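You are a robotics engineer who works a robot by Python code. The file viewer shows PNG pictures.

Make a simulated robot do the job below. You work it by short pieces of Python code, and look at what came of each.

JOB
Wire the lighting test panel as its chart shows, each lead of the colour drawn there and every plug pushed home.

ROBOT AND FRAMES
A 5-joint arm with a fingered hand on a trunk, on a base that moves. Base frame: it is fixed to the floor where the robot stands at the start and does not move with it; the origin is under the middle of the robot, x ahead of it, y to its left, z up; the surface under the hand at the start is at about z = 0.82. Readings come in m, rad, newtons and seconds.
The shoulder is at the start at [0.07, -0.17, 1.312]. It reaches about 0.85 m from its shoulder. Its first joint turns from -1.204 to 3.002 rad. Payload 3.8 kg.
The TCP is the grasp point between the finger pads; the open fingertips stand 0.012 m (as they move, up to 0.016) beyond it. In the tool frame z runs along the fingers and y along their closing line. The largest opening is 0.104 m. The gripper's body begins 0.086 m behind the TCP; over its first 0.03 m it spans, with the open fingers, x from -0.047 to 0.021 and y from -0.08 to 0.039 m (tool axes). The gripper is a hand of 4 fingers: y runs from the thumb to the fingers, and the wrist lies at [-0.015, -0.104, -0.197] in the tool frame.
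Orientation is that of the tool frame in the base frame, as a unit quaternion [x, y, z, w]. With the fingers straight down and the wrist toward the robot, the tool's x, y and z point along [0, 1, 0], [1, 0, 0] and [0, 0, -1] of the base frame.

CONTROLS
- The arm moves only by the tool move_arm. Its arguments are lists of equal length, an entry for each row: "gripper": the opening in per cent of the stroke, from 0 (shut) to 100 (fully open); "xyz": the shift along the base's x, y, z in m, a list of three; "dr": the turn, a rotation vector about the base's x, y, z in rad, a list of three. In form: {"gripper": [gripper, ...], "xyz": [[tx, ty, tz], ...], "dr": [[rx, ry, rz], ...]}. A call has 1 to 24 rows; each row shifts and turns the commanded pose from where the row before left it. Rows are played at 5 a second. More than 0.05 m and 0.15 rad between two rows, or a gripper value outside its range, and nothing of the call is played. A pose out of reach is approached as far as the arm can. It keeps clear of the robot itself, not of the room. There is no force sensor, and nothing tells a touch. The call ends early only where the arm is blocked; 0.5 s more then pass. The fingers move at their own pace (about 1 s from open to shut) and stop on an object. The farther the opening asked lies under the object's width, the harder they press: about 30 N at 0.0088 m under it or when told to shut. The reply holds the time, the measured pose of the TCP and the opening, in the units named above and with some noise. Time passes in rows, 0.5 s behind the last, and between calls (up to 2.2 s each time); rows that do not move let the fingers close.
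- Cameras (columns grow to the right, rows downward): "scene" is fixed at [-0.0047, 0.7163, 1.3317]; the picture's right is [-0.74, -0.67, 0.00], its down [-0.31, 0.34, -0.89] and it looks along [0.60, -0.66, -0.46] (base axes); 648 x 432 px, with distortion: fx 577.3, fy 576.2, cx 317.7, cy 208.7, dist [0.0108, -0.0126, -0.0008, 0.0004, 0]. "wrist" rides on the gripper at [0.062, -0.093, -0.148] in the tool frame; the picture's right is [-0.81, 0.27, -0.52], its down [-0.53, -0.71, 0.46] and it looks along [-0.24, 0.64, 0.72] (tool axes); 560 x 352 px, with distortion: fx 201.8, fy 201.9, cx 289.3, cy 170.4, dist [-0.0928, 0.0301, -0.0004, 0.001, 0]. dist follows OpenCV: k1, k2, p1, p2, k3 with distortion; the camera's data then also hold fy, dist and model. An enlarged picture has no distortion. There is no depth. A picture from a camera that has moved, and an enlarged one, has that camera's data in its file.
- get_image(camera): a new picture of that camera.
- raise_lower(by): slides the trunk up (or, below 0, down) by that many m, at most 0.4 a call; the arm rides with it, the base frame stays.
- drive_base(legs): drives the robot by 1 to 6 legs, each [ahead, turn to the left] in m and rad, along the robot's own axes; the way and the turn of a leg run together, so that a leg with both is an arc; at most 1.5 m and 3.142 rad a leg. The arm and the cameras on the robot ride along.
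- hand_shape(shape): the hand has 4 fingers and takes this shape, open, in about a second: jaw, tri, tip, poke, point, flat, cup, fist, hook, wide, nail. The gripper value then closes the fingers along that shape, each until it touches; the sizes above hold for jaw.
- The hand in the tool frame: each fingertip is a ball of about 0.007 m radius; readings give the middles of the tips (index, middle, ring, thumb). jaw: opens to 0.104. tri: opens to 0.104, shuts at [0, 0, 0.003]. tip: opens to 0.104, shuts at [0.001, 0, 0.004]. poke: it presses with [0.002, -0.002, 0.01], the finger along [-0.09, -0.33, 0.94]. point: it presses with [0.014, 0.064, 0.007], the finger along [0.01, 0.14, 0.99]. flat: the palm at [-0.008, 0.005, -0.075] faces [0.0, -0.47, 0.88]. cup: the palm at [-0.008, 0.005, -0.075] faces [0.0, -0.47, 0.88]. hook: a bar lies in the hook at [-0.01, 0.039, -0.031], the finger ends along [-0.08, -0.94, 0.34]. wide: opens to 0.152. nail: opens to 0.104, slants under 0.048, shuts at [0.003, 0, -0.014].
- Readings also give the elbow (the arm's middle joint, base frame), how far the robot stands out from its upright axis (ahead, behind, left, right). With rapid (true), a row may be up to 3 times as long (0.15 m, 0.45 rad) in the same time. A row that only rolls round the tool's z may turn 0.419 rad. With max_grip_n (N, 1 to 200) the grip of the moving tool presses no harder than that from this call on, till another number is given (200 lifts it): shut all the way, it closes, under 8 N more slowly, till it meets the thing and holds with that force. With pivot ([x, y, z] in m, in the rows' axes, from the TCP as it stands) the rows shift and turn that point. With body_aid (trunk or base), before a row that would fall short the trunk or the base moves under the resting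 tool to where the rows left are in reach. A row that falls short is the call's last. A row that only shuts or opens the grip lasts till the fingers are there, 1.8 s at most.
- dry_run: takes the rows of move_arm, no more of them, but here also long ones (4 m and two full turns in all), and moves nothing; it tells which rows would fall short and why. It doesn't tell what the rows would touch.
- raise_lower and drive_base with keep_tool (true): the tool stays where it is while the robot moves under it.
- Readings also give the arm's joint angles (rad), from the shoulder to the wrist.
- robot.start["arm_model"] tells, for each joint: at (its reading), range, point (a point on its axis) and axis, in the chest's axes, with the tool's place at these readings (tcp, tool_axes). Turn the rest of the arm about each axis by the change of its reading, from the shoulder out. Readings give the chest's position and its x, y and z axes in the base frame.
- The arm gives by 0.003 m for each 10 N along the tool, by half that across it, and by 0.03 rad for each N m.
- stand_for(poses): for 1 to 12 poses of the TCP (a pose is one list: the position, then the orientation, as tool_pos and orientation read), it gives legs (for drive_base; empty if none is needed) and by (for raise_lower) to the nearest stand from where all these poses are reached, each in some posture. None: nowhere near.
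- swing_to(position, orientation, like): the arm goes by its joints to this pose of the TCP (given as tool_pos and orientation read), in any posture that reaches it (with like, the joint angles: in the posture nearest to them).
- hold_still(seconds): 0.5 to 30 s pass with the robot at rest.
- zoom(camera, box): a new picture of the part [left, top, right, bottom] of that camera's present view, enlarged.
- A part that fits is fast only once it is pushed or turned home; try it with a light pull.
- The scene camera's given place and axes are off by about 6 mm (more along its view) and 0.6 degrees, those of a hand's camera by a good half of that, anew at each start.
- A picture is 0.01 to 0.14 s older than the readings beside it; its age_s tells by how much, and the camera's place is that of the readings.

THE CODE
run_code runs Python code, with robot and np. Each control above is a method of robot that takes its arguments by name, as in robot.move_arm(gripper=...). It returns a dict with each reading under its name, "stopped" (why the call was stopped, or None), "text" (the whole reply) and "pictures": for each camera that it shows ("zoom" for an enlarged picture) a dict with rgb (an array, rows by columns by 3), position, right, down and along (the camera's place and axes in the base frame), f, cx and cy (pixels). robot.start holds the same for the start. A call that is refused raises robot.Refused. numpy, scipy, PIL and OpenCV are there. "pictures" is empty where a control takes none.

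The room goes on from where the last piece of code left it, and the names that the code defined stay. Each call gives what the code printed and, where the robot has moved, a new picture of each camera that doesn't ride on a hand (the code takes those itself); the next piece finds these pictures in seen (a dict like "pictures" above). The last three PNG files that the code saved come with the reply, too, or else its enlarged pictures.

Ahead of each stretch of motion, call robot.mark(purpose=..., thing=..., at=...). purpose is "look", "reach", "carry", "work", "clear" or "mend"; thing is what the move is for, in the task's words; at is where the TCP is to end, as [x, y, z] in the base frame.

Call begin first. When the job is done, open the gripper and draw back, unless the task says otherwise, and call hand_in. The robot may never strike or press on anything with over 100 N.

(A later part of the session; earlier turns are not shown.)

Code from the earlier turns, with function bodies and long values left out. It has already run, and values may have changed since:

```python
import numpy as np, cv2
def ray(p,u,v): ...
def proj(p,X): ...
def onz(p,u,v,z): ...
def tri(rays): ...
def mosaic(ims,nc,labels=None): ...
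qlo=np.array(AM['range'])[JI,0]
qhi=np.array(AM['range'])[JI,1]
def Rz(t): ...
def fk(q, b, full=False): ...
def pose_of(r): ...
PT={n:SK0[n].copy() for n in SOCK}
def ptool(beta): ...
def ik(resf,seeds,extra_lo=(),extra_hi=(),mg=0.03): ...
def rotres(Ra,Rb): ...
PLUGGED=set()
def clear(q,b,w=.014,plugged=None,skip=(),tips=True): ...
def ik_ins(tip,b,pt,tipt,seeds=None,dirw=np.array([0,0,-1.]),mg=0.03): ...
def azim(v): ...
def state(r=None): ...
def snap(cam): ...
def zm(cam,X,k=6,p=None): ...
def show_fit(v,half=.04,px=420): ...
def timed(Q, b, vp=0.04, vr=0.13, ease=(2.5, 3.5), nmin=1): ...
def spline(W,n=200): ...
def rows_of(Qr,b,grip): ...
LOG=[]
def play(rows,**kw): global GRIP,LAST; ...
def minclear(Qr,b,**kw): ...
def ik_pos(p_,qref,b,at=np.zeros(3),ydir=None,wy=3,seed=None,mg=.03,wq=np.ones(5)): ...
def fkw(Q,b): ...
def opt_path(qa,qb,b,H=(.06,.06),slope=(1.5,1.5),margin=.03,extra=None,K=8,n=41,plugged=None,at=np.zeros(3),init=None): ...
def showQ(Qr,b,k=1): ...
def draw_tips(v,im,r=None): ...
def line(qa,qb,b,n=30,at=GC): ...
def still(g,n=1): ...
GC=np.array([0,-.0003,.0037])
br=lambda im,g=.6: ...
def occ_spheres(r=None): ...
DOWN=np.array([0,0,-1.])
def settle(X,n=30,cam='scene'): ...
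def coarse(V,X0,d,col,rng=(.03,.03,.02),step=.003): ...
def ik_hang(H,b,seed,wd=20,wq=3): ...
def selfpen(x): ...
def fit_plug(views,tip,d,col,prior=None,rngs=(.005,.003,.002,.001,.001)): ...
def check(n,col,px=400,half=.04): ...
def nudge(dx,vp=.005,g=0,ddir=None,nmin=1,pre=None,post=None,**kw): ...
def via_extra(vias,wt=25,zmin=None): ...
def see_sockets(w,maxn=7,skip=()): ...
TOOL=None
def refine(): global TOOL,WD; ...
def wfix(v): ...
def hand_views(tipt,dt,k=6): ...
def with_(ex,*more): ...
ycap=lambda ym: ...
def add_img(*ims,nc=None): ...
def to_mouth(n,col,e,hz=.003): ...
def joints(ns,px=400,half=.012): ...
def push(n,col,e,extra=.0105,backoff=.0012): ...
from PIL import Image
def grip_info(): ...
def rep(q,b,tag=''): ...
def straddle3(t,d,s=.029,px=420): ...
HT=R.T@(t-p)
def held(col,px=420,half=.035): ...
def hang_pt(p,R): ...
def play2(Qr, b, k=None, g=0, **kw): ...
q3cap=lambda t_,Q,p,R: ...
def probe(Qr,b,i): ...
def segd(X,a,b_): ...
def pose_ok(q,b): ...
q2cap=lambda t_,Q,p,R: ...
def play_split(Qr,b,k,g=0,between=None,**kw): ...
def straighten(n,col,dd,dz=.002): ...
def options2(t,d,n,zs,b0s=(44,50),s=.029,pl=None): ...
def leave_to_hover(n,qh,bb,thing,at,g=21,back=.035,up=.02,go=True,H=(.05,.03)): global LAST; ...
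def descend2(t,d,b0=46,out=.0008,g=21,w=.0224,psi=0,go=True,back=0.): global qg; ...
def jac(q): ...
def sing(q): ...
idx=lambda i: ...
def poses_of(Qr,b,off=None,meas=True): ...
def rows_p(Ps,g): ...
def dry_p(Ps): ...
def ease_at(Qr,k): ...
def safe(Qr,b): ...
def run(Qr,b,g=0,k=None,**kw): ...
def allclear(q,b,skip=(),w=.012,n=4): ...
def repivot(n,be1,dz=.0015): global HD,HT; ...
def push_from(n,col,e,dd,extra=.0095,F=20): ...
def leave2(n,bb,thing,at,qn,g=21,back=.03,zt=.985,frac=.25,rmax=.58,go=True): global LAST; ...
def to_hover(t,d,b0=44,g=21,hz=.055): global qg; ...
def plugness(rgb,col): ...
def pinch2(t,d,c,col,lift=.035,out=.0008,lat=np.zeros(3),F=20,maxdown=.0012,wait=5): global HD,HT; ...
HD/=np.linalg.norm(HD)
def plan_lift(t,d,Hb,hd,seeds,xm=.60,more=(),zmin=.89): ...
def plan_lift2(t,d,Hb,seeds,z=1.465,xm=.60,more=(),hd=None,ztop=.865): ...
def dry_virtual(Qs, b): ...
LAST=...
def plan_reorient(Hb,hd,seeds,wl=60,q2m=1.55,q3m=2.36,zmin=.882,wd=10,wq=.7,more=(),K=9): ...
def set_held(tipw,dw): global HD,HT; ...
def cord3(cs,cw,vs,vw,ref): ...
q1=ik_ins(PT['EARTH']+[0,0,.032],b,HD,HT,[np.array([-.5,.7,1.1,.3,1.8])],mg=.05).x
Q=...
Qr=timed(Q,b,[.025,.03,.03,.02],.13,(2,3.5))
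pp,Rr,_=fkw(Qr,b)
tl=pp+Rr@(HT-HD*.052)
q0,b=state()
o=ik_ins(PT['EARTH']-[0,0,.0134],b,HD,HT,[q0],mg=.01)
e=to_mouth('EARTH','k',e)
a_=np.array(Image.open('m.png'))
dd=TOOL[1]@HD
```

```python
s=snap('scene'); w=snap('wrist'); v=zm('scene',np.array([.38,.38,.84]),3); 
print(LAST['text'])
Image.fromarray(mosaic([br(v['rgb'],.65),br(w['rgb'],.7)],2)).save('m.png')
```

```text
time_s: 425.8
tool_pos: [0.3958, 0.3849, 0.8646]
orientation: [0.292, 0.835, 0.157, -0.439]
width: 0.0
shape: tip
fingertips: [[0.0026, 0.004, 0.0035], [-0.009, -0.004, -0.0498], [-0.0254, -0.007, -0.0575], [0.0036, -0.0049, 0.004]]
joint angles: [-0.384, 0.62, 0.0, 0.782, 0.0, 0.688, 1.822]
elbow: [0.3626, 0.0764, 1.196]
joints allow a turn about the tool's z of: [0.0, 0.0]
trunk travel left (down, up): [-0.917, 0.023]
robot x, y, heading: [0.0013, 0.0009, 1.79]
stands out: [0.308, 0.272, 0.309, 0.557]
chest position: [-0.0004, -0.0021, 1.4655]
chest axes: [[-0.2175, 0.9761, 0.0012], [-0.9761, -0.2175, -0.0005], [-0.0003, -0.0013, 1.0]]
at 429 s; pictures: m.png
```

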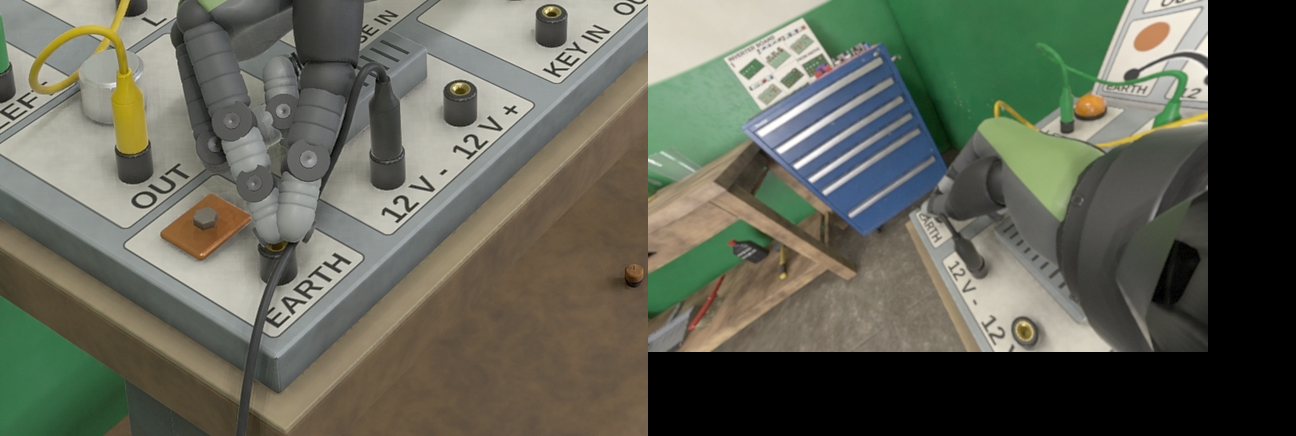

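```python
for r in LOG:
    if r['width']<.0135 and r['time_s']>100:
        ft=np.array(r['fingertips']); print('%.1f w %.1f gap %.1f'%(r['time_s'],r['width']*1000,np.linalg.norm(ft[0]-ft[3])*1000),(ft[0]*1000).round(1),(ft[3]*1000).round(1),np.round(r['tool_pos'],3))
```

```text
100.3 w 2.6 gap 21.5 [1.1 9.5 5.2] [  0.  -11.8   2.7] [0.569 0.399 0.87 ]
113.1 w 0.1 gap 24.5 [ 1.3 11.1  6.8] [  0.5 -13.2   4. ] [ 0.46  -0.05   0.831]
114.7 w 2.9 gap 22.4 [1.2 9.  4.8] [  0.9 -13.3   3.1] [ 0.465 -0.053  0.866]
118.3 w 3.9 gap 22.5 [ 1.8 10.   6. ] [  0.7 -12.2   2.6] [ 0.623 -0.081  1.2  ]
126.1 w 4.4 gap 21.6 [1.3 9.4 3.7] [  0.7 -12.2   2.6] [0.499 0.095 1.139]
135.0 w 3.8 gap 22.9 [ 2.8 10.6  5.3] [  0.  -12.    2.7] [0.584 0.27  0.916]
137.0 w 3.3 gap 23.5 [ 2.8 10.6  5.3] [  2.2 -12.7   2.7] [0.582 0.269 0.89 ]
138.8 w 2.9 gap 19.6 [1.1 8.1 4.8] [  3.3 -11.3   2.9] [0.582 0.269 0.872]
139.9 w 2.9 gap 19.6 [1.1 8.1 4.8] [  3.3 -11.3   2.9] [0.582 0.269 0.871]
140.9 w 2.9 gap 19.6 [1.1 8.1 4.8] [  3.3 -11.3   2.9] [0.582 0.268 0.871]
141.9 w 2.6 gap 19.2 [1.1 8.1 4.8] [  0.7 -11.    2.9] [0.579 0.27  0.873]
154.0 w 7.3 gap 21.7 [ 1.8 11.3  4. ] [  0.3 -10.3   2.2] [0.472 0.152 0.854]
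155.3 w 7.1 gap 21.7 [ 1.8 11.3  4. ] [  0.3 -10.3   2.2] [0.476 0.152 0.889]
159.5 w 0.0 gap 9.0 [2.3 4.8 4.4] [-0.9 -3.3  2.2] [0.483 0.387 0.91 ]
174.1 w 8.6 gap 21.6 [1.1 8.3 2.4] [ -0.1 -13.2   1.5] [0.583 0.272 0.874]
176.0 w 7.9 gap 21.4 [2.6 7.9 3.8] [ -0.1 -13.2   1.5] [0.582 0.271 0.884]
180.5 w 0.0 gap 11.5 [2.2 3.6 4.4] [-2.2 -7.   3.7] [0.545 0.375 1.15 ]
193.2 w 12.9 gap 24.8 [ 0.1 15.1  3.4] [-0.1 -9.7  2.3] [0.604 0.265 0.863]
195.6 w 8.7 gap 24.1 [ 1.  12.3  4.5] [ -0.2 -11.7   2.4] [0.596 0.27  0.881]
196.4 w 9.2 gap 23.9 [ 1.  12.3  4.5] [  1.1 -11.6   3.4] [0.595 0.27  0.88 ]
199.6 w 10.2 gap 23.9 [ 0.9 11.5  3.7] [  0.8 -12.4   2.8] [0.591 0.315 0.999]
200.9 w 8.7 gap 23.1 [ 0.9 11.5  3.7] [  1.1 -11.6   2.9] [0.591 0.315 1.   ]
204.3 w 0.2 gap 8.6 [1.9 3.7 4.3] [-2.1 -3.7  2.5] [0.516 0.352 1.151]
214.7 w 12.2 gap 22.8 [ 1.  11.6  2.5] [ -0.7 -11.1   1.8] [0.597 0.363 0.868]
217.8 w 10.9 gap 23.0 [ 1.4 11.7  4.1] [ -0.7 -11.1   1.8] [0.508 0.345 0.928]
222.8 w 9.0 gap 21.4 [ 0.3 10.7  4. ] [  0.8 -10.7   3.2] [0.556 0.25  0.928]
226.8 w 8.9 gap 22.3 [ 0.3 10.7  4. ] [ -0.6 -11.5   2.5] [0.489 0.468 0.983]
234.1 w 8.9 gap 22.3 [ 0.3 10.7  4. ] [ -0.6 -11.5   2.5] [0.355 0.353 1.16 ]
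243.4 w 8.5 gap 22.3 [ 0.3 10.7  4. ] [ -0.6 -11.5   2.5] [0.556 0.182 1.052]
247.0 w 8.5 gap 22.3 [ 0.3 10.7  4. ] [ -0.6 -11.5   2.5] [0.581 0.272 0.915]
248.7 w 8.5 gap 21.6 [ 0.3 10.7  4. ] [  0.8 -10.9   3.2] [0.547 0.281 0.892]
251.1 w 8.7 gap 21.5 [ 0.3 10.7  4. ] [  0.  -10.8   2.8] [0.583 0.272 0.892]
253.0 w 8.7 gap 21.5 [ 0.3 10.7  4. ] [  0.  -10.8   2.8] [0.612 0.232 0.876]
255.9 w 8.7 gap 21.5 [ 0.3 10.7  4. ] [  0.  -10.8   2.8] [0.554 0.28  0.891]
257.5 w 8.4 gap 20.6 [ 0.3 10.7  4. ] [-0.6 -9.8  2.8] [0.58  0.27  0.888]
259.2 w 8.7 gap 19.5 [0.9 9.9 1.8] [ 2.4 -9.5  3. ] [0.579 0.272 0.869]
260.0 w 8.6 gap 21.6 [ 1.5 11.3  2.7] [  1.3 -10.3   2.9] [0.58  0.27  0.872]
271.6 w 5.3 gap 26.9 [ 0.  12.6  6.4] [ -0.5 -14.1   3. ] [0.498 0.146 0.852]
273.2 w 5.0 gap 22.6 [ 0.9 10.7  5.6] [ -0.4 -11.7   2.6] [0.492 0.146 0.884]
276.2 w 7.1 gap 22.6 [ 0.9 10.7  5.6] [ -0.4 -11.7   2.6] [0.472 0.311 0.956]
279.0 w 4.8 gap 22.1 [ 0.9 10.7  5.6] [  0.4 -11.2   3. ] [0.483 0.39  0.914]
280.3 w 4.8 gap 22.1 [ 0.9 10.7  5.6] [  0.4 -11.2   3. ] [0.484 0.39  0.886]
282.3 w 6.1 gap 21.0 [ 5.1 10.1  4.8] [  4.8 -10.7   2.3] [0.484 0.389 0.866]
283.2 w 5.2 gap 22.6 [ 1.4 10.9  5.7] [  0.  -11.5   3.2] [0.482 0.389 0.868]
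298.4 w 2.3 gap 23.0 [ 0.2 12.1  5.1] [  0.1 -10.8   3.4] [ 0.493 -0.3    0.832]
300.2 w 2.6 gap 21.6 [ 0.9 11.1  5.1] [  0.1 -10.4   2.8] [ 0.498 -0.299  0.866]
305.0 w 2.5 gap 22.2 [ 0.9 11.1  5.1] [  1.1 -11.    3.2] [ 0.602 -0.26   1.21 ]
309.3 w 1.3 gap 22.1 [ 0.9 11.1  5.1] [  1.9 -10.9   3.3] [0.491 0.049 1.145]
318.6 w 3.5 gap 21.6 [ 1.3 10.3  4.9] [  0.1 -11.2   2.7] [0.587 0.218 0.912]
319.7 w 3.5 gap 21.6 [ 1.3 10.3  4.9] [  0.1 -11.2   2.7] [0.586 0.22  0.89 ]
321.6 w 2.6 gap 20.3 [3.4 9.7 5.5] [  2.6 -10.4   2.9] [0.586 0.219 0.87 ]
322.9 w 2.6 gap 20.3 [3.4 9.7 5.5] [  2.6 -10.4   2.9] [0.585 0.217 0.87 ]
323.9 w 2.2 gap 20.0 [3.4 9.7 5.5] [  1.1 -10.    2.7] [0.584 0.216 0.871]
337.0 w 8.2 gap 24.7 [ 1.4 12.5  4.6] [ -1.4 -12.    2.7] [0.478 0.109 0.853]
338.3 w 8.1 gap 24.7 [ 1.4 12.5  4.6] [ -1.4 -12.    2.7] [0.473 0.109 0.887]
343.3 w 9.3 gap 21.8 [1.3 9.6 4.2] [ -1.4 -12.    2.7] [0.651 0.166 1.056]
346.6 w 9.3 gap 21.8 [1.3 9.6 4.2] [ -1.4 -12.    2.7] [0.6   0.14  0.911]
347.7 w 9.3 gap 21.8 [1.3 9.6 4.2] [ -1.4 -12.    2.7] [0.596 0.142 0.888]
349.3 w 9.6 gap 22.2 [ 2.1 10.6  4. ] [ -1.4 -11.3   2.7] [0.596 0.142 0.877]
351.5 w 8.4 gap 23.0 [ 2.7 11.3  3.6] [ -1.4 -11.3   2.7] [0.595 0.142 0.876]
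353.5 w 9.2 gap 20.1 [2.4 9.3 2.7] [  2.2 -10.8   2.8] [0.597 0.14  0.866]
354.6 w 8.9 gap 22.3 [ 3.1 10.8  3.9] [  1.  -11.4   3.3] [0.598 0.14  0.869]
372.1 w 4.1 gap 25.5 [ 0.2 12.1  4. ] [ -0.7 -13.4   3.1] [ 0.48  -0.176  0.832]
373.9 w 7.4 gap 22.2 [ 1.3 10.4  3.7] [ -0.5 -11.7   3.2] [ 0.487 -0.174  0.865]
379.0 w 6.2 gap 21.6 [ 1.3 10.4  3.7] [  0.5 -11.2   3.2] [ 0.592 -0.195  1.201]
387.0 w 6.7 gap 22.3 [ 1.3 10.9  4.3] [  1.7 -11.3   2.8] [0.532 0.018 1.151]
396.4 w 5.8 gap 22.6 [ 0.5 10.8  5.2] [  1.1 -11.6   2.2] [0.402 0.32  0.915]
398.0 w 5.8 gap 22.3 [ 0.5 10.8  5.2] [ -0.2 -11.3   2.1] [0.4   0.321 0.892]
399.9 w 6.1 gap 19.9 [1.6 9.9 5.2] [ 1.8 -9.7  1.9] [0.4   0.318 0.873]
401.2 w 5.3 gap 20.5 [ 1.5 10.6  4.9] [ 0.5 -9.7  2.6] [0.4   0.319 0.876]
416.2 w 10.0 gap 22.8 [ 0.8 10.6  4.6] [ -0.2 -12.1   2.6] [0.473 0.15  0.854]
417.6 w 10.5 gap 22.8 [ 0.8 10.6  4.6] [ -0.2 -12.1   2.6] [0.466 0.163 0.894]
422.2 w 8.8 gap 22.8 [ 1.2 10.2  4.2] [ -0.6 -12.5   3.4] [0.4   0.389 0.918]
423.7 w 8.8 gap 22.8 [ 1.2 10.2  4.2] [ -0.6 -12.5   3.4] [0.397 0.388 0.89 ]
425.8 w 0.0 gap 9.0 [2.6 4.  3.5] [ 3.6 -4.9  4. ] [0.396 0.385 0.865]
at 429 s; pictures: none, as the robot has not moved
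```

```python
v=zm('scene',np.array([.36,.42,.80]),4); w=snap('wrist')
im=br(v['rgb'],.6).copy(); iw=cv2.resize(br(w['rgb'],.7),None,fx=1.6,fy=1.6,interpolation=cv2.INTER_CUBIC)
for X,cl in [((-.005,.716,0),(255,0,255)),((-.005,.716,.6),(255,0,255)),((-.005,.716,1.0),(255,0,255)),((-.005,.716,1.33),(255,0,0)),((-.1,.37,0),(0,255,255)),((-.1,.68,0),(0,255,255)),((.2,.37,0),(0,255,255)),((-.4,.37,0),(0,255,255))]:
    u=proj(w,np.array(X,float)); print(X,u); cv2.circle(iw,tuple((u*1.6).astype(int).tolist()),5,cl,2)
Image.fromarray(mosaic([im,iw],2)).save('m.png'); VZ=v
```

```text
(-0.005, 0.716, 0) [263.387  306.5149]
(-0.005, 0.716, 0.6) [173.1883 253.3016]
(-0.005, 0.716, 1.0) [ 15.5045 157.4127]
(-0.005, 0.716, 1.33) [-9788.16   -3858.3843]
(-0.1, 0.37, 0) [263.9411 417.6458]
(-0.1, 0.68, 0) [248.3931 323.6033]
(0.2, 0.37, 0) [334.2719 372.3659]
(-0.4, 0.37, 0) [186.6271 478.6199]
at 432 s; pictures: m.png
```

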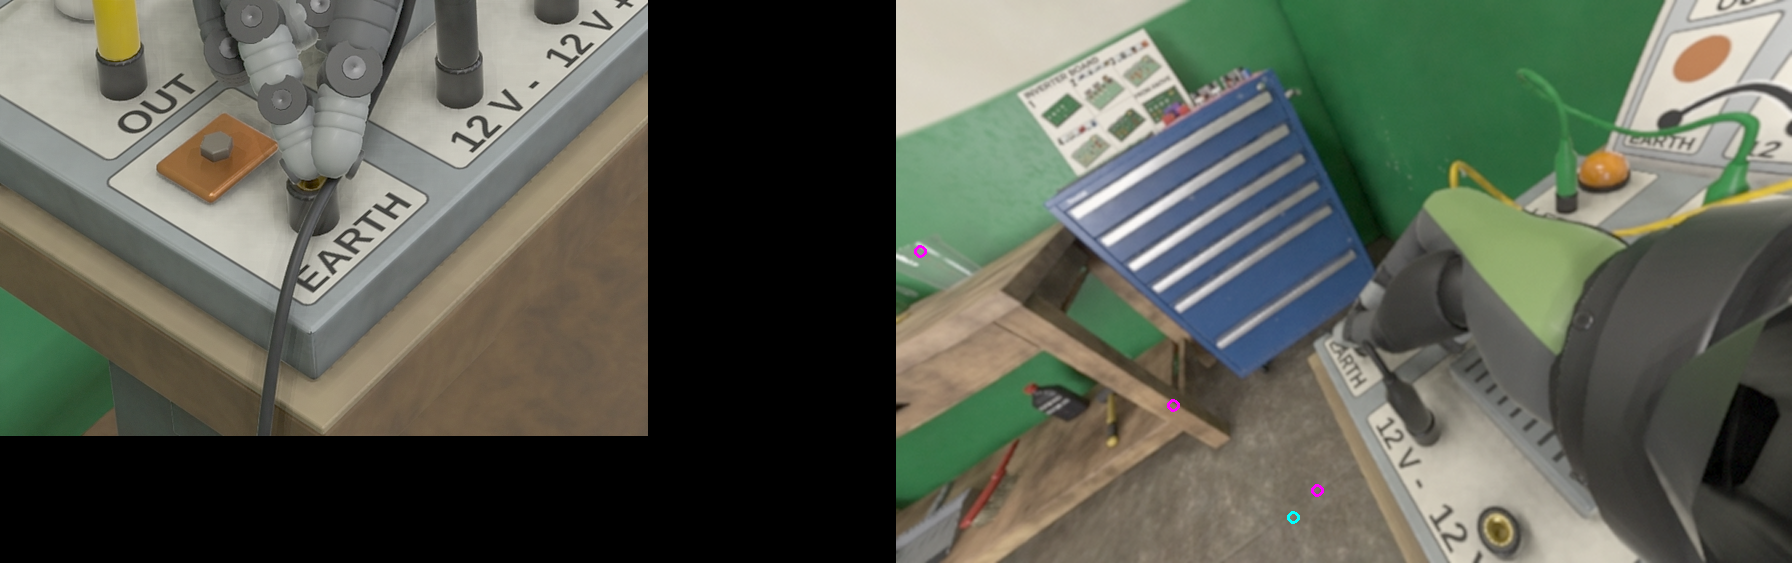

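```python
v=VZ; print('corner',onz(v,325,432,.8196),'left edge',onz(v,0,215,.8196),'front edge',onz(v,646,125,.8196),'cord at table edge',onz(v,268,392,.822),'cord at panel edge',onz(v,283,305,.841),'panel corner',onz(v,312,328,.8396))
print('bench leg',onz(w,199,275,0),onz(w,40,350,0),'cabinet',onz(w,218,235,0.05))
# leg: left and middle vertical edges at the picture bottom
for u in ((110,365),(115,430),(170,400),(175,430)):
    o,dr=ray(v,*u); print(u,[ (o+dr*(z-o[2])/dr[2]).round(3).tolist() for z in (.78,.76,.74)])
XH=np.array([.345,.462,.69]); q0,b=state()
for bx,by in ((0,0),(-.05,.22),(-.065,.29),(-.08,.36)):
  for dh in (0.1,.3,.5):
    az=np.arctan2(XH[1]-by,XH[0]-bx); bb=np.array([bx,by,az+dh,1.27]); h=ptool(np.radians(42))
    o=ik_ins(XH-[0,0,.029],bb,h,GC+h*.029,[np.array([-.1,0,1.3,-.2,1.])],mg=.05); c1=allclear(o.x,bb,n=1)
    bb2=bb.copy(); bb2[3]=1.44; h=ptool(np.radians(52)); o2=ik_ins(PT['EARTH']-[0,0,.0134],bb2,h,GC+h*.029,[np.array([-.1,0,1.3,-.2,1.])],mg=.05)
    print((bx,by),round(bb[2],2),round(o.cost,1),o.x.round(2),round(azim(fk(o.x,bb)[1][:,2])),c1[0][:2],round(float(selfpen(o.x)),2),'|',round(o2.cost,1),o2.x.round(2),round(azim(fk(o2.x,bb2)[1][:,2])),[c[:2] for c in allclear(o2.x,bb2,['EARTH'],n=2)],round(float(selfpen(o2.x)),2))
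```

```text
corner [0.3472 0.4296 0.8196] left edge [0.4814 0.4423 0.8196] front edge [0.3632 0.2789 0.8196] cord at table edge [0.3675 0.4325 0.822 ] cord at panel edge [0.374  0.4201 0.841 ] panel corner [0.3628 0.4193 0.8396]
bench leg [-0.3809  1.0965  0.    ] [-1.6228  1.2526  0.    ] cabinet [-0.1856  1.2774  0.05  ]
(110, 365) [[0.442, 0.436, 0.78], [0.458, 0.426, 0.76], [0.474, 0.416, 0.74]]
(115, 430) [[0.421, 0.45, 0.78], [0.436, 0.44, 0.76], [0.452, 0.431, 0.74]]
(170, 400) [[0.418, 0.432, 0.78], [0.433, 0.422, 0.76], [0.448, 0.411, 0.74]]
(175, 430) [[0.408, 0.438, 0.78], [0.423, 0.428, 0.76], [0.438, 0.418, 0.74]]
(0, 0) 1.03 0.0 [ 0.13 -0.11  1.15 -0.35  0.84] 113 (-0.0266, 'table') 0.0 | 0.0 [-0.04  0.01  1.29 -0.19  1.15] 102 [(-0.0087, 'VM'), (0.0093, 'batt')] 0.0
(0, 0) 1.23 0.0 [ 0.03  0.07  1.28 -0.37  1.07] 116 (-0.0312, 'table') 0.0 | 0.0 [-0.15  0.22  1.36 -0.16  1.38] 109 [(-0.0015, 'VM'), (0.0114, 'batt')] 0.0
(0, 0) 1.43 0.0 [-0.1   0.27  1.36 -0.35  1.32] 120 (-0.0361, 'table') 0.0 | 0.0 [-0.29  0.44  1.36 -0.04  1.62] 119 [(0.0042, 'VM'), (0.0137, 'batt')] 0.0
(-0.05, 0.22) 0.65 0.0 [-0.22 -0.18  1.5  -0.36  0.77] 91 (-0.0015, 'table') 0.05 | 0.0 [-0.27  0.01  1.5  -0.17  1.14] 81 [(-0.0075, 'VM'), (0.0134, 'batt')] 0.0
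(-0.05, 0.22) 0.85 0.0 [-0.28  0.02  1.58 -0.36  1.  ] 97 (-0.0078, 'EARTH') 0.0 | 0.0 [-0.37  0.22  1.53 -0.11  1.37] 90 [(-0.0007, 'VM'), (0.0087, 'batt')] 0.0
(-0.05, 0.22) 1.05 0.0 [-0.39  0.23  1.61 -0.3   1.24] 104 (-0.0195, 'EARTH') 0.0 | 0.0 [-0.49  0.45  1.49  0.05  1.58] 103 [(-0.0079, 'VM'), (0.0095, 'batt')] 0.0
(-0.065, 0.29) 0.5 0.0 [-0.27 -0.19  1.54 -0.34  0.76] 82 (0.0041, 'table') 0.11 | 0.0 [-0.29  0.    1.51 -0.17  1.13] 72 [(-0.0114, 'VM'), (0.0191, 'plate')] 0.0
(-0.065, 0.29) 0.7 0.0 [-0.33  0.    1.61 -0.34  0.99] 88 (0.0006, 'table') 0.01 | 0.0 [-0.38  0.22  1.54 -0.11  1.36] 82 [(-0.0066, 'VM'), (0.0128, 'batt')] 0.0
(-0.065, 0.29) 0.9 0.0 [-0.43  0.21  1.64 -0.28  1.22] 97 (-0.0078, 'EARTH') 0.0 | 0.0 [-0.5   0.44  1.5   0.06  1.57] 95 [(-0.0033, 'VM'), (0.008, 'batt')] 0.0
(-0.08, 0.36) 0.34 0.0 [-0.29 -0.19  1.56 -0.34  0.75] 72 (0.0059, 'table') 0.15 | 0.0 [-0.27 -0.01  1.5  -0.17  1.13] 63 [(-0.0059, 'VM'), (0.0196, 'plate')] 0.0
(-0.08, 0.36) 0.54 0.0 [-0.35 -0.    1.62 -0.34  0.98] 79 (0.0042, 'table') 0.03 | 0.0 [-0.36  0.21  1.54 -0.12  1.36] 72 [(-0.0115, 'VM'), (0.0191, 'plate')] 0.0
(-0.08, 0.36) 0.74 0.0 [-0.45  0.21  1.65 -0.28  1.21] 88 (0.0011, 'table') 0.0 | 0.0 [-0.49  0.43  1.5   0.04  1.57] 85 [(-0.003, 'VM'), (0.0109, 'batt')] 0.0
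at 432 s; pictures: none, as the robot has not moved
```

```python
q0,b=state(); HD=ptool(np.radians(46)); HT=GC+HD*.029
for hd in (1.79,1.6,1.4):
    bb=b.copy(); bb[2]=hd
    o=ik_ins(PT['VM']-[0,0,.0134],bb,HD,HT,[q0],mg=.05); print(hd,'VM',round(o.cost,2),o.x.round(2),round(azim(fk(o.x,bb)[1][:,2])),[c[:2] for c in allclear(o.x,bb,['VM'],.022,3)])
    for Hh in ([.345,.475,.66],[.345,.475,.76],[.345,.475,.865],[.394,.392,.865]):
        o=ik_hang(np.array(Hh),bb,np.array([-.7,1.4,1.3,.8,2.0]),wd=10,wq=.7); rep(o.x,bb,'   %.1f'%o.cost)
```

```text
1.79 VM 0.0 [-0.61  0.71  1.    0.6   1.74] 150 [(0.0123, 'batt'), (0.022, 'VP'), (0.0231, 'panel')]
   0.2 [0.391 0.471 0.925] [-0.45  0.79  1.26  0.12  1.92] d [-0.  0. -1.] y [0.65 0.76 0.  ] (0.0615, 'FOUT')
   0.1 [0.39  0.485 1.025] [-0.64  1.16  1.41  0.28  2.13] d [-0.  0. -1.] y [0.4  0.92 0.  ] (0.1541, 'FOUT')
   0.0 [0.382 0.503 1.13 ] [-0.7   1.51  1.3   0.74  2.2 ] d [ 0.  0. -1.] y [-0.03  1.    0.  ] (0.261, 'FOUT')
   0.0 [0.422 0.429 1.13 ] [-0.82  1.53  1.09  1.15  2.  ] d [-0.  0. -1.] y [-0.29  0.96  0.  ] (0.2112, 'chart')
1.6 VM 0.0 [-0.53  0.63  1.24  0.26  1.7 ] 135 [(0.0118, 'batt'), (0.0231, 'panel'), (0.0247, 'VP')]
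   0.5 [0.389 0.46  0.925] [-0.29  0.59  1.42 -0.21  1.73] d [-0.    0.01 -1.  ] y [0.82 0.57 0.  ] (0.0553, 'FOUT')
   0.5 [0.389 0.462 1.025] [-0.44  0.86  1.77 -0.41  2.  ] d [ 0.    0.02 -1.  ] y [0.8  0.6  0.01] (0.1394, 'FOUT')
   0.2 [0.391 0.481 1.13 ] [-0.62  1.47  1.75  0.03  2.37] d [-0.  0. -1.] y [0.47 0.88 0.  ] (0.2483, 'FOUT')
   0.0 [0.433 0.417 1.13 ] [-0.72  1.54  1.39  0.73  2.16] d [-0.  0. -1.] y [0.05 1.   0.  ] (0.2296, 'FOUT')
1.4 VM 0.0 [-0.39  0.46  1.37 -0.03  1.56] 120 [(0.0103, 'batt'), (0.0231, 'panel'), (0.0234, 'VP')]
   0.8 [0.386 0.453 0.925] [-0.12  0.34  1.44 -0.36  1.46] d [-0.    0.01 -1.  ] y [0.9  0.43 0.  ] (0.0566, 'FOUT')
   1.0 [0.385 0.452 1.025] [-0.19  0.46  1.83 -0.7   1.59] d [ 0.    0.02 -1.  ] y [0.92 0.4  0.01] (0.1379, 'FOUT')
   1.4 [0.383 0.449 1.13 ] [-0.15  0.57  2.16 -1.1   1.73] d [ 0.01  0.02 -1.  ] y [0.95 0.31 0.02] (0.2386, 'FOUT')
   0.3 [0.44  0.391 1.13 ] [-0.64  1.46  1.85 -0.04  2.33] d [-0.  0. -1.] y [0.6 0.8 0. ] (0.2282, 'FOUT')
at 432 s; pictures: none, as the robot has not moved
```

```python
q0,b=state(); p0,R0_=fk(q0,b); HD=ptool(np.radians(44)); HT=GC+HD*.030
qg=ik_ins(PT['VM']-[0,0,.0134],b,HD,HT,[q0],mg=.05).x; pg,Rg=fk(qg,b); print(qg,azim(Rg[:,2]))
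qh=ik_ins(PT['VM']-[0,0,.0134]-Rg[:,2]*.03+[0,0,.006],b,HD,HT,[qg],mg=.05).x
qr=ik_pos(p0+[0.004,0.004,.035],q0,b); qv=ik_pos((p0+pg)/2+[.03,-.01,.062],(qr+qh)/2,b)
Q=spline([q0,qr,qv,qh]); Qr=timed(Q,b,[.015,.025,.025,.02],.12,(2,3)); showQ(Qr,b,1); print([clear(q,b,.0 if i<4 else .024)[:2] for i,q in enumerate(Qr)])
```

```text
[-0.6328  0.7256  1.0411  0.5575  1.7262] 151.17058869407018
[[ 0.396  0.384  0.865 -0.384  0.62   0.782  0.688  1.822]
 [ 0.396  0.385  0.868 -0.387  0.625  0.786  0.697  1.824]
 [ 0.396  0.388  0.879 -0.396  0.642  0.801  0.724  1.828]
 [ 0.398  0.389  0.896 -0.42   0.675  0.827  0.767  1.835]
 [ 0.407  0.382  0.913 -0.467  0.726  0.86   0.804  1.838]
 [ 0.418  0.368  0.926 -0.534  0.785  0.899  0.825  1.834]
 [ 0.428  0.35   0.932 -0.613  0.84   0.947  0.818  1.821]
 [ 0.429  0.331  0.923 -0.672  0.851  1.     0.755  1.796]
 [ 0.425  0.321  0.911 -0.693  0.834  1.031  0.694  1.776]
 [ 0.423  0.316  0.904 -0.702  0.823  1.047  0.66   1.765]
 [ 0.422  0.314  0.902 -0.704  0.819  1.052  0.649  1.761]]
[(-0.0, 'VM'), (0.001, 'VM'), (0.007, 'VM'), (0.0138, 'FOUT'), (0.0186, 'FOUT'), (0.0293, 'VM'), (0.0299, 'VM'), (0.0232, 'VM'), (0.0178, 'VM'), (0.0178, 'VM'), (0.016, 'VM')]
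at 432 s; pictures: none, as the robot has not moved
```

```python
Q=spline([q0,qr,qv,qh,qg]); Qr=timed(Q,b,[.015,.025,.025,.02,.01],.12,(2,3)); cl=[clear(q,b,.0 if i<4 else .0224)[:2] for i,q in enumerate(Qr)]; print(len(Qr),cl)
g=np.r_[0,0,8,16,np.full(len(Qr)-5,21)]
robot.mark(purpose='mend',thing='black lead, whose second plug slipped off the table edge: take its 12 V- plug',at=[float(x) for x in pg])
Ps=safe(Qr,b)
if Ps is not None and min(c[0] for c in cl[3:])>.002:
    play(rows_p(Ps,g)); t=PT['VM']-[0,0,.0134]; d=DOWN.copy(); GS=.030; c=straddle3(t,d,GS)
```

```text
14 [(-0.0, 'VM'), (0.001, 'VM'), (0.0073, 'VM'), (0.014, 'FOUT'), (0.0193, 'FOUT'), (0.0308, 'VM'), (0.03, 'VM'), (0.0246, 'VM'), (0.02, 'VM'), (0.0123, 'VM'), (0.0047, 'VM'), (0.0034, 'VM'), (0.0031, 'VM'), (0.0029, 'VM')]
in reach with offset [0, 0, 0] 14
t 434.8 stop None p [0.404  0.3259 0.8712] w 0.0207 q [-0.63   0.723  1.038  0.555  1.717] b [-0.      0.0002  1.7905  1.4628] model err [-0.1 -0.1  1.2] [-0.   1.5 -0.4]
refine ['VP', 'EARTH'] cost 19.7 tool-reading mm [ 1.5  0.  -0.2]
plug - GC: along -3.1 y -3.0 out 0.7 dir in tool [-0.691 -0.003  0.723] w 0.0207 [[0.0004, 0.0175, 0.004], [-0.0003, -0.0192, 0.0036]]
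at 435 s; pictures: scene, m.png
```

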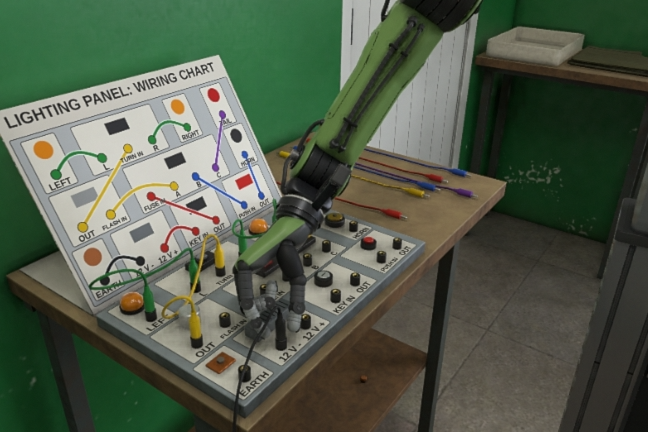

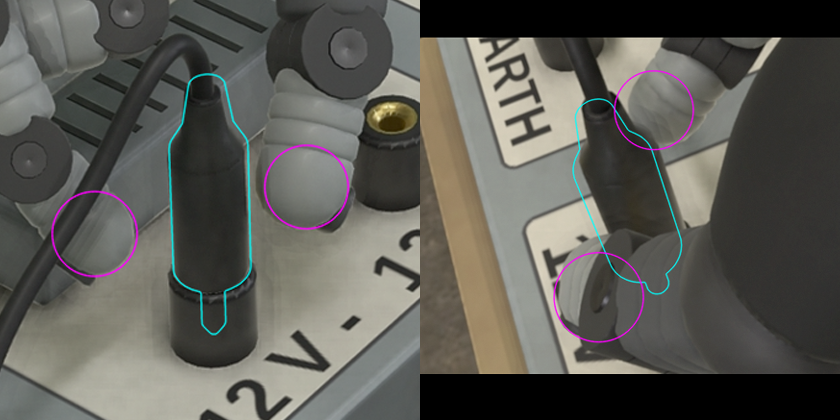

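```python
_see=see_sockets; SKIPS=set()
def see_sockets(w):
    ob=_see(w); return {k:v for k,v in ob.items() if k not in SKIPS}
SKIPS={'EARTH'}
def in_hand(t,d,col,s=.030):
    refine(); p,R=TOOL; V=hand_views(R.T@(t-p),R.T@d); V[0]['ss']=.0008; V[1]['ss']=.0004; V[1]['wt']=.7; p,R=TOOL
    t2,d2,info=fit_plug(V,R.T@(t-p),R.T@d,col,lambda a,dd:np.r_[(R@dd-d)/.03,(R@a+p-t)/.0015],rngs=(.004,.003,.002,.001,.001))
    ft=np.array(LAST['fingertips']); m=(ft[0]+ft[3])/2; ov=np.cross([0,1.,0],d2); ov/=np.linalg.norm(ov); c=t2-d2*((t2-GC)@d2)
    print('in hand: beta %.1f s %.1f out_GC %.1f out_m %.1f y_GC %.1f y_m %.1f'%(np.degrees(np.arctan2(-d2[0],d2[2])),(t2-GC)@d2*1000,(c-GC)@ov*1000,(c-m)@ov*1000,(c-GC)[1]*1000,(c-m)[1]*1000),'world shift',((R@t2+p-t)*1000).round(1),(R@d2).round(3),info)
    Image.fromarray(mosaic([draw_tips(v,br(v['rgb'],.8)) if False else show_fit(v,.035,420) for v in V],2)).save('m.png'); return t2,d2
t2,d2=in_hand(t,d,'k')
```

```text
refine ['VP'] cost 0.6 tool-reading mm [ 0.7 -0.  -0.2]
refine ['VP'] cost 0.2 tool-reading mm [ 0.1 -0.3 -0.3]
in hand: beta 44.3 s 27.5 out_GC 0.3 out_m 0.2 y_GC -1.2 y_m -0.7 world shift [-0.1  0.5 -0.7] [ 0.004 -0.017 -1.   ] [(103, 0.18, [0.2, 0.2]), (73, 0.12, [0.0, -0.0])]
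at 435 s; pictures: m.png
```

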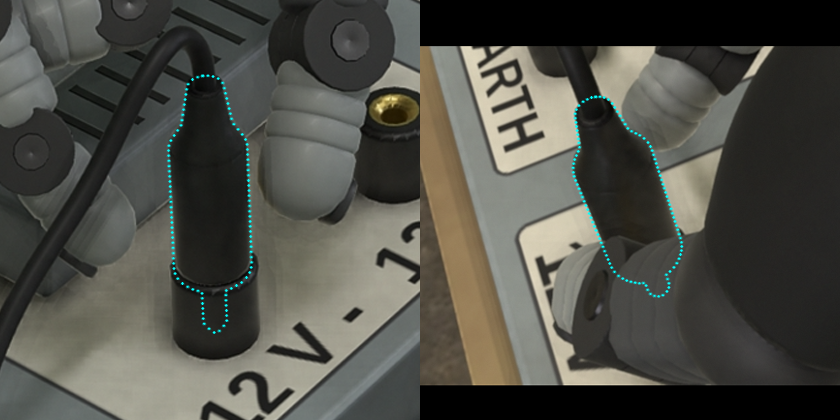

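```python
q0,b=state(); p,R=fk(q0,b); ov=np.cross([0,1.,0],d2); ov/=np.linalg.norm(ov); HD=d2.copy(); HD[1]=0; HD/=np.linalg.norm(HD); HT=t2.copy()
dx=R@(ov*.0005+np.array([0,-.0006,0]))+[0,0,.004]
nudge(dx,vp=.005,g=21,post=still(0,7),max_grip_n=25); grip_info(); HT=HT-R.T@dx
t2,d2=in_hand(t,d,'k')
```

```text
t 437.8 stop None p [0.4024 0.3266 0.8751] w 0.0055 q [-0.646  0.735  1.059  0.552  1.726] b [-0.      0.0001  1.7905  1.4628] model err [-0.5  1.8  1. ] [2.7 0.7 0. ]
t 437.8 w 0.0055 [1.4 8.6 5. ] [ -0.2 -12.9   2.9] gap 21.7 dOUT 2.6
refine ['VP'] cost 1.9 tool-reading mm [ 1.3 -1.3  0.1]
refine ['VP'] cost 1.6 tool-reading mm [ 0.8 -1.6  0. ]
in hand: beta 44.2 s 31.5 out_GC -0.7 out_m -1.4 y_GC -0.4 y_m 1.4 world shift [ 0.4  0.4 -0.5] [ 0.004 -0.006 -1.   ] [(55, 0.21, [0.0, 0.2]), (35, 0.13, [0.0, -0.0])]
at 438 s; pictures: scene, m.png
```

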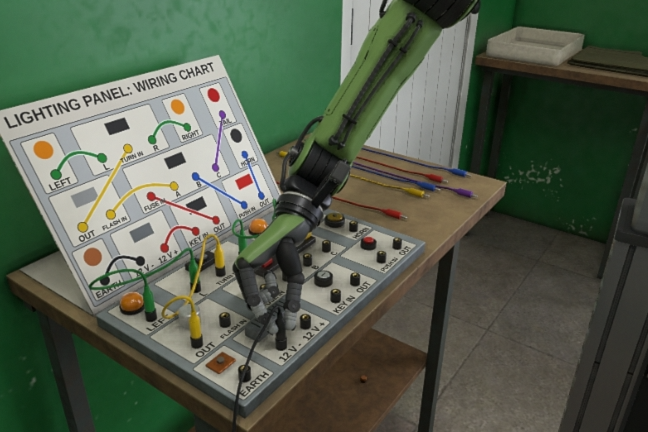

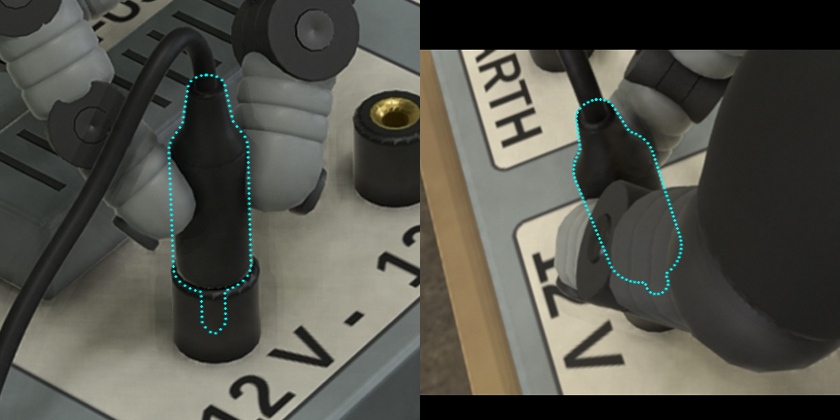

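```python
HT,HD=t2.copy(),d2.copy()
q0,b=state(); p,R=fk(q0,b); q1=ik_ins(p+R@HT+[0,0,.032],b,HD,HT,[q0],dirw=R@HD,mg=.01).x
play(rows_of(timed(line(q0,q1,b,12,HT),b,[.004,.005,.008],.04,(1,1.2)),b,0)); grip_info(); PLUGGED.discard('VM'); V=held('k')
```

```text
t 439.7 stop None p [0.4031 0.3253 0.9073] w 0.0052 q [-0.73   0.838  1.15   0.585  1.752] b [0.0001 0.0003 1.7905 1.4628] model err [-0.3 -0.1  1.2] [ 0.4  1.3 -1.3]
t 439.7 w 0.0052 [1.4 8.6 5. ] [ -1.8 -12.7   4. ] gap 21.6 dOUT 2.9
refine ['VP'] cost 0.3 tool-reading mm [ 0.5 -0.5  0.2]
held [-0.0247 -0.0011  0.0244] [-0.7332  0.0072  0.68  ] beta 47.2 out -2.1 s 31.5 y 0.7 [(69, 0.13, [-0.3, 0.4]), (25, 0.22, [0.0, -0.1])]
   out_GC -1.7
at 440 s; pictures: scene, m.png
```

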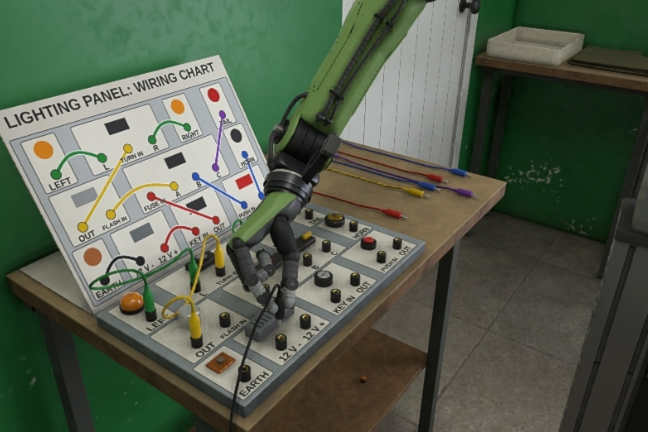

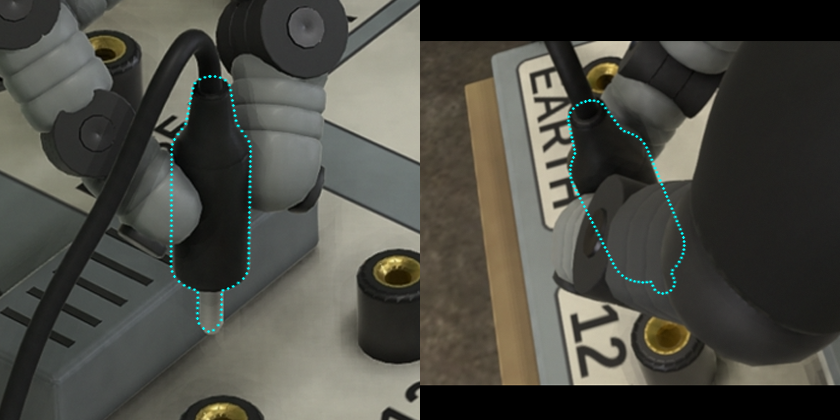

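```python
q0,b=state()
def ik_down(Pw,b,seed,wd=10,wq=.7):
    def f(x):
        p,R=fk(x,b); return np.r_[(p-Pw)*1000,(R@HD-DOWN)*wd,np.maximum(0,np.abs(x-(qlo+qhi)/2)-(qhi-qlo)/2+.12)*60,(x-seed)*wq]
    return ik(f,[np.array(seed,float)]).x
W=[q0]
for P_ in ([.392,.40,.945],[.388,.468,.975],[.388,.482,1.05],[.395,.475,1.128],[.437,.404,1.143]): W.append(ik_down(np.array(P_),b,W[-1]))
Q=spline(W); Qr=timed(Q,b,[.03,.035,.035,.03,.016],.13,(2,4)); pp,Rr,_=fkw(Qr,b)
print(np.c_[pp,hang_pt(pp,Rr),Qr,Rr@HD].round(2)[::2],len(Qr),minclear(Qr[2:],b))
robot.mark(purpose='mend',thing='hanging black plug lifted outside the table and over socket EARTH',at=[float(x) for x in pp[-1]])
if run(Qr,b,0):
    grip_info(); Hh=hang_pt(*pose_of(LAST)); print('settle',settle(np.array([.39,.395,.90])))
    s=snap('scene'); w=snap('wrist'); Image.fromarray(mosaic([s['rgb'],w['rgb']],2)).save('m.png')
```

```text
[[ 0.4   0.33  0.91  0.36  0.31  0.64 -0.73  0.84  1.15  0.58  1.75  0.06 -0.01 -1.  ]
 [ 0.4   0.35  0.92  0.36  0.34  0.65 -0.71  0.87  1.19  0.56  1.81  0.03 -0.01 -1.  ]
 [ 0.39  0.41  0.95  0.35  0.4   0.68 -0.66  0.93  1.27  0.43  1.92 -0.    0.   -1.  ]
 [ 0.39  0.47  0.97  0.34  0.46  0.71 -0.59  0.97  1.37  0.22  2.03 -0.    0.   -1.  ]
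 [ 0.39  0.48  1.03  0.35  0.47  0.76 -0.66  1.19  1.38  0.38  2.13  0.    0.01 -1.  ]
 [ 0.39  0.48  1.08  0.35  0.46  0.82 -0.71  1.39  1.33  0.64  2.17 -0.   -0.01 -1.  ]
 [ 0.4   0.47  1.13  0.37  0.44  0.86 -0.75  1.52  1.2   0.96  2.13 -0.    0.   -1.  ]
 [ 0.42  0.43  1.14  0.39  0.4   0.87 -0.82  1.56  1.08  1.2   2.03  0.   -0.   -1.  ]
 [ 0.43  0.41  1.14  0.41  0.37  0.87 -0.86  1.56  1.02  1.31  1.96  0.   -0.   -1.  ]
 [ 0.44  0.4   1.14  0.42  0.36  0.88 -0.87  1.56  1.    1.34  1.95 -0.   -0.   -1.  ]] 19 (0, 17, (0.0451, 'FOUT', [-0.028, 0.025, -0.037]))
in reach with offset [0, 0, 0] 19
t 443.8 stop None p [0.4364 0.4044 1.1452] w 0.0053 q [-0.867  1.557  1.002  1.335  1.944] b [-0.0006 -0.      1.7905  1.4656] model err [ 0.4  0.  -0.3] [-3.4  2.2 -0.7]
t 443.8 w 0.0053 [1.4 8.6 5. ] [ -0.1 -11.8   3.5] gap 20.5 dOUT 2.1
settle 12
at 447 s; pictures: scene, m.png
```

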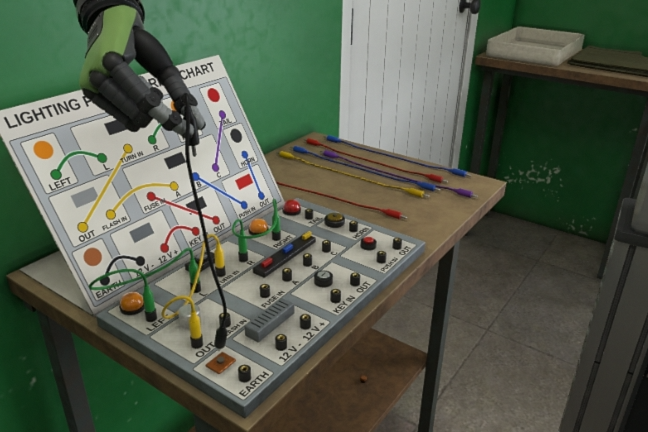

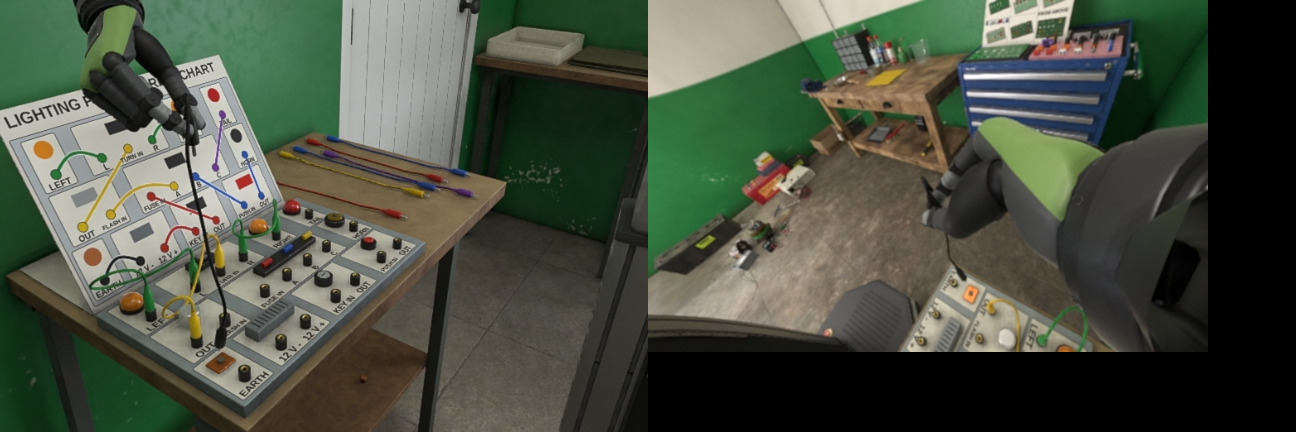

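```python
SKIPS=set()
def meas_dangle(tf,df,col,first=True):
    w=refine()
    if first:
        V=[zm('scene',tf+[0,0,.026],4),wfix(zm('wrist',tf+[0,0,.026],3,w))]; tf,s=coarse(V,tf,df,col,(.03,.03,.021))
    V=[zm('scene',tf-df*.026,6),wfix(zm('wrist',tf-df*.026,6,w))]; V[1]['ss']=.0003; V[1]['wt']=.8
    for v in V: v['occ']=occ_spheres()
    t2,d2,info=fit_plug(V,tf,df,col,None,rngs=(.004,.003,.002,.001,.001)); print('dangling',t2,d2.round(3),'tilt %.1f'%np.degrees(np.arccos(-d2[2])),info)
    Image.fromarray(mosaic([show_fit(v,.04,400) for v in V],2)).save('m.png'); return t2,d2
s=snap('scene'); w=snap('wrist'); X,er=tri([ray(s,220,338),ray(w,313,273)]); print(X,er)
tf,df=meas_dangle(X-[0,0,.026],DOWN,'k',False); print((tf-PT['EARTH'])*1000)
```

```text
[0.4109 0.4083 0.9008] [np.float64(0.0002921223301819617), np.float64(0.0002921223301819528)]
refine ['VM'] cost 0.4 tool-reading mm [ 0.9 -0.7  0.2]
dangling [0.4209 0.4048 0.8737] [ 0.304 -0.053 -0.951] tilt 18.0 [(99, 0.16, [0.0, -0.0]), (125, 0.14, [0.2, -0.1])]
[27.1045 13.579  18.8616]
at 447 s; pictures: m.png
```

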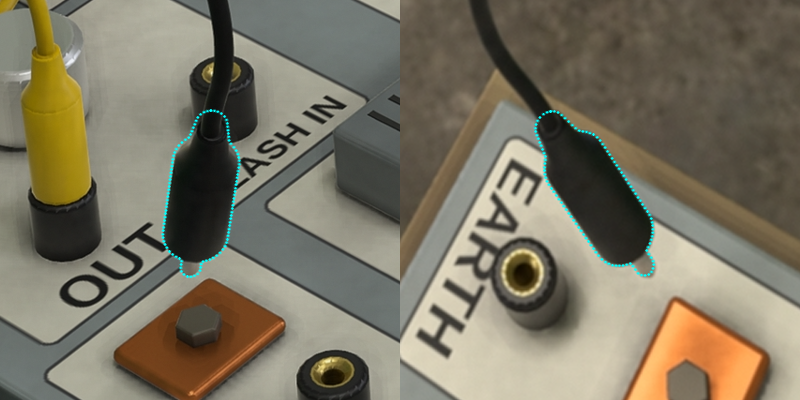

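```python
def glide_q(tf,dx):
    q0,b=state(); p0,R0_=fk(q0,b); ex0=p0+R0_@(HT-HD*.052); off=tf-ex0; y0=np.arctan2(R0_[1,1],R0_[0,1])
    def f(x):
        p,R=fk(x,b); dy=np.arctan2(R[1,1],R[0,1])-y0
        return np.r_[(p+R@(HT-HD*.052)+Rz(dy)@off-tf-dx)*1000,(R@HD-R0_@HD)*30,rotres(R,R0_)*3]
    return ik(f,[q0]).x,q0,b
def glide(tf,dx,n=5):
    q1,q0,b=glide_q(tf,np.array(dx,float)); Qr=q0+(q1-q0)*np.linspace(0,1,n+1)[:,None]; return play(rows_of(Qr,b,0))
dx=PT['EARTH']+[0,0,.004]-tf
robot.mark(purpose='mend',thing='hanging black plug into socket EARTH',at=[float(x) for x in np.array(LAST['tool_pos'])+dx])
glide(tf,dx); print('settle',settle(tf+dx+[0,0,.026])); tf,df=meas_dangle(tf+dx,df,'k',False); print((tf-PT['EARTH'])*1000)
```

```text
t 447.9 stop None p [0.4089 0.391  1.1289] w 0.0053 q [-0.915  1.574  1.108  1.281  1.881] b [-0.0006 -0.      1.7905  1.4656] model err [ 0.7 -0.6 -0.8] [-0.8  0.9  0.3]
settle 8
refine ['VM'] cost 0.3 tool-reading mm [ 1.  -0.1  0.3]
dangling [0.3964 0.3964 0.8587] [ 0.457  0.146 -0.877] tilt 28.7 [(14, 0.1, [0.0, -0.0]), (17, 0.12, [0.0, -0.0])]
[2.5943 5.1809 3.8569]
at 449 s; pictures: scene, m.png
```

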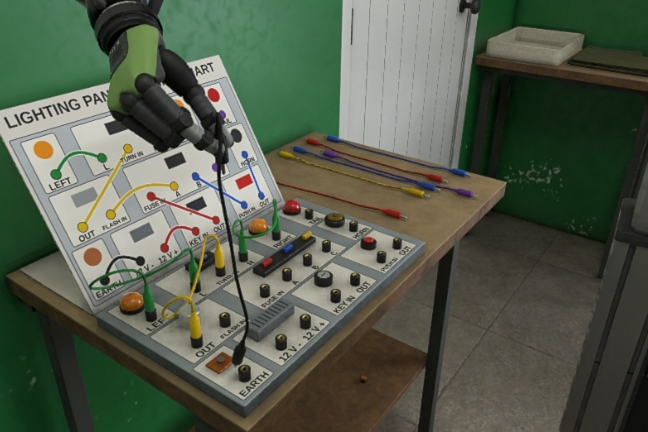

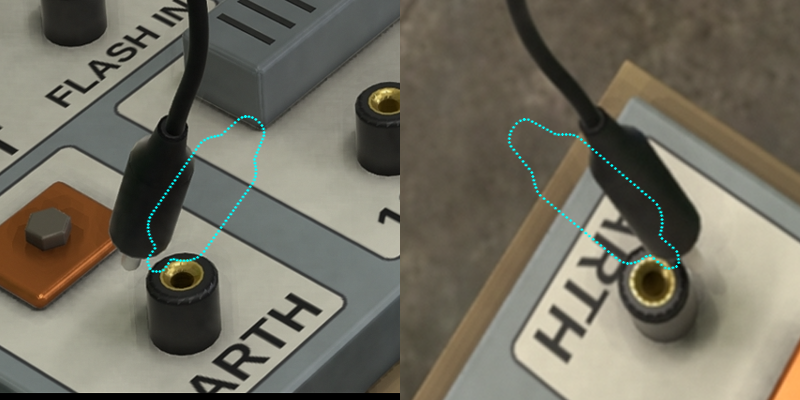

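```python
df=np.array([.304,-.053,-.951]); tf,df=meas_dangle(PT['EARTH']+[0,.009,.004],df,'k',True); print((tf-PT['EARTH'])*1000)
tf,df=meas_dangle(tf,df,'k',False); print((tf-PT['EARTH'])*1000, LAST['time_s'])
```

```text
refine ['VM'] cost 0.3 tool-reading mm [ 1.  -0.1  0.3]
dangling [0.4009 0.3988 0.8583] [ 0.364 -0.032 -0.931] tilt 21.5 [(121, 0.09, [-0.0, 0.0]), (111, 0.21, [-0.3, 0.1])]
[7.0995 7.5615 3.405 ]
refine ['VM'] cost 0.3 tool-reading mm [ 1.  -0.1  0.3]
dangling [0.4015 0.3984 0.8577] [ 0.368 -0.033 -0.929] tilt 21.7 [(124, 0.13, [-0.0, -0.0]), (107, 0.24, [-0.1, 0.0])]
[7.7398 7.1178 2.7941] 447.9
at 449 s; pictures: m.png
```

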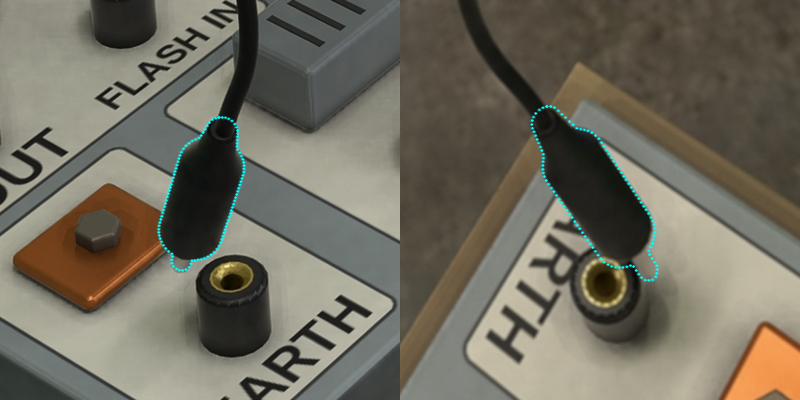

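```python
def glide(tf,dx,n=7):
    q1,q0,b=glide_q(tf,np.array(dx,float)); f=np.linspace(0,1,n+1); f=f*f*(3-2*f); Qr=q0+(q1-q0)*f[:,None]; return play(rows_of(Qr,b,0))
dx=PT['EARTH']+[-.0005,0,.002]-tf
glide(tf,dx,6); print('settle',settle(tf+dx+[0,0,.026])); tf,df=meas_dangle(tf+dx,df,'k',False); print((tf-PT['EARTH'])*1000)
```

```text
t 450.9 stop None p [0.4023 0.3846 1.1293] w 0.0053 q [-0.937  1.597  1.131  1.292  1.848] b [-0.0005 -0.0001  1.7905  1.4656] model err [ 1.8 -1.5 -0.8] [-2.1  1.5 -2.9]
settle 5
refine ['VM'] cost 0.3 tool-reading mm [-0.4  0.  -0.7]
dangling [0.3915 0.3928 0.8571] [ 0.36   0.002 -0.933] tilt 21.1 [(120, 0.13, [-0.0, 0.0]), (93, 0.34, [-0.3, 0.0])]
[-2.2976  1.516   2.2828]
at 452 s; pictures: scene, m.png
```

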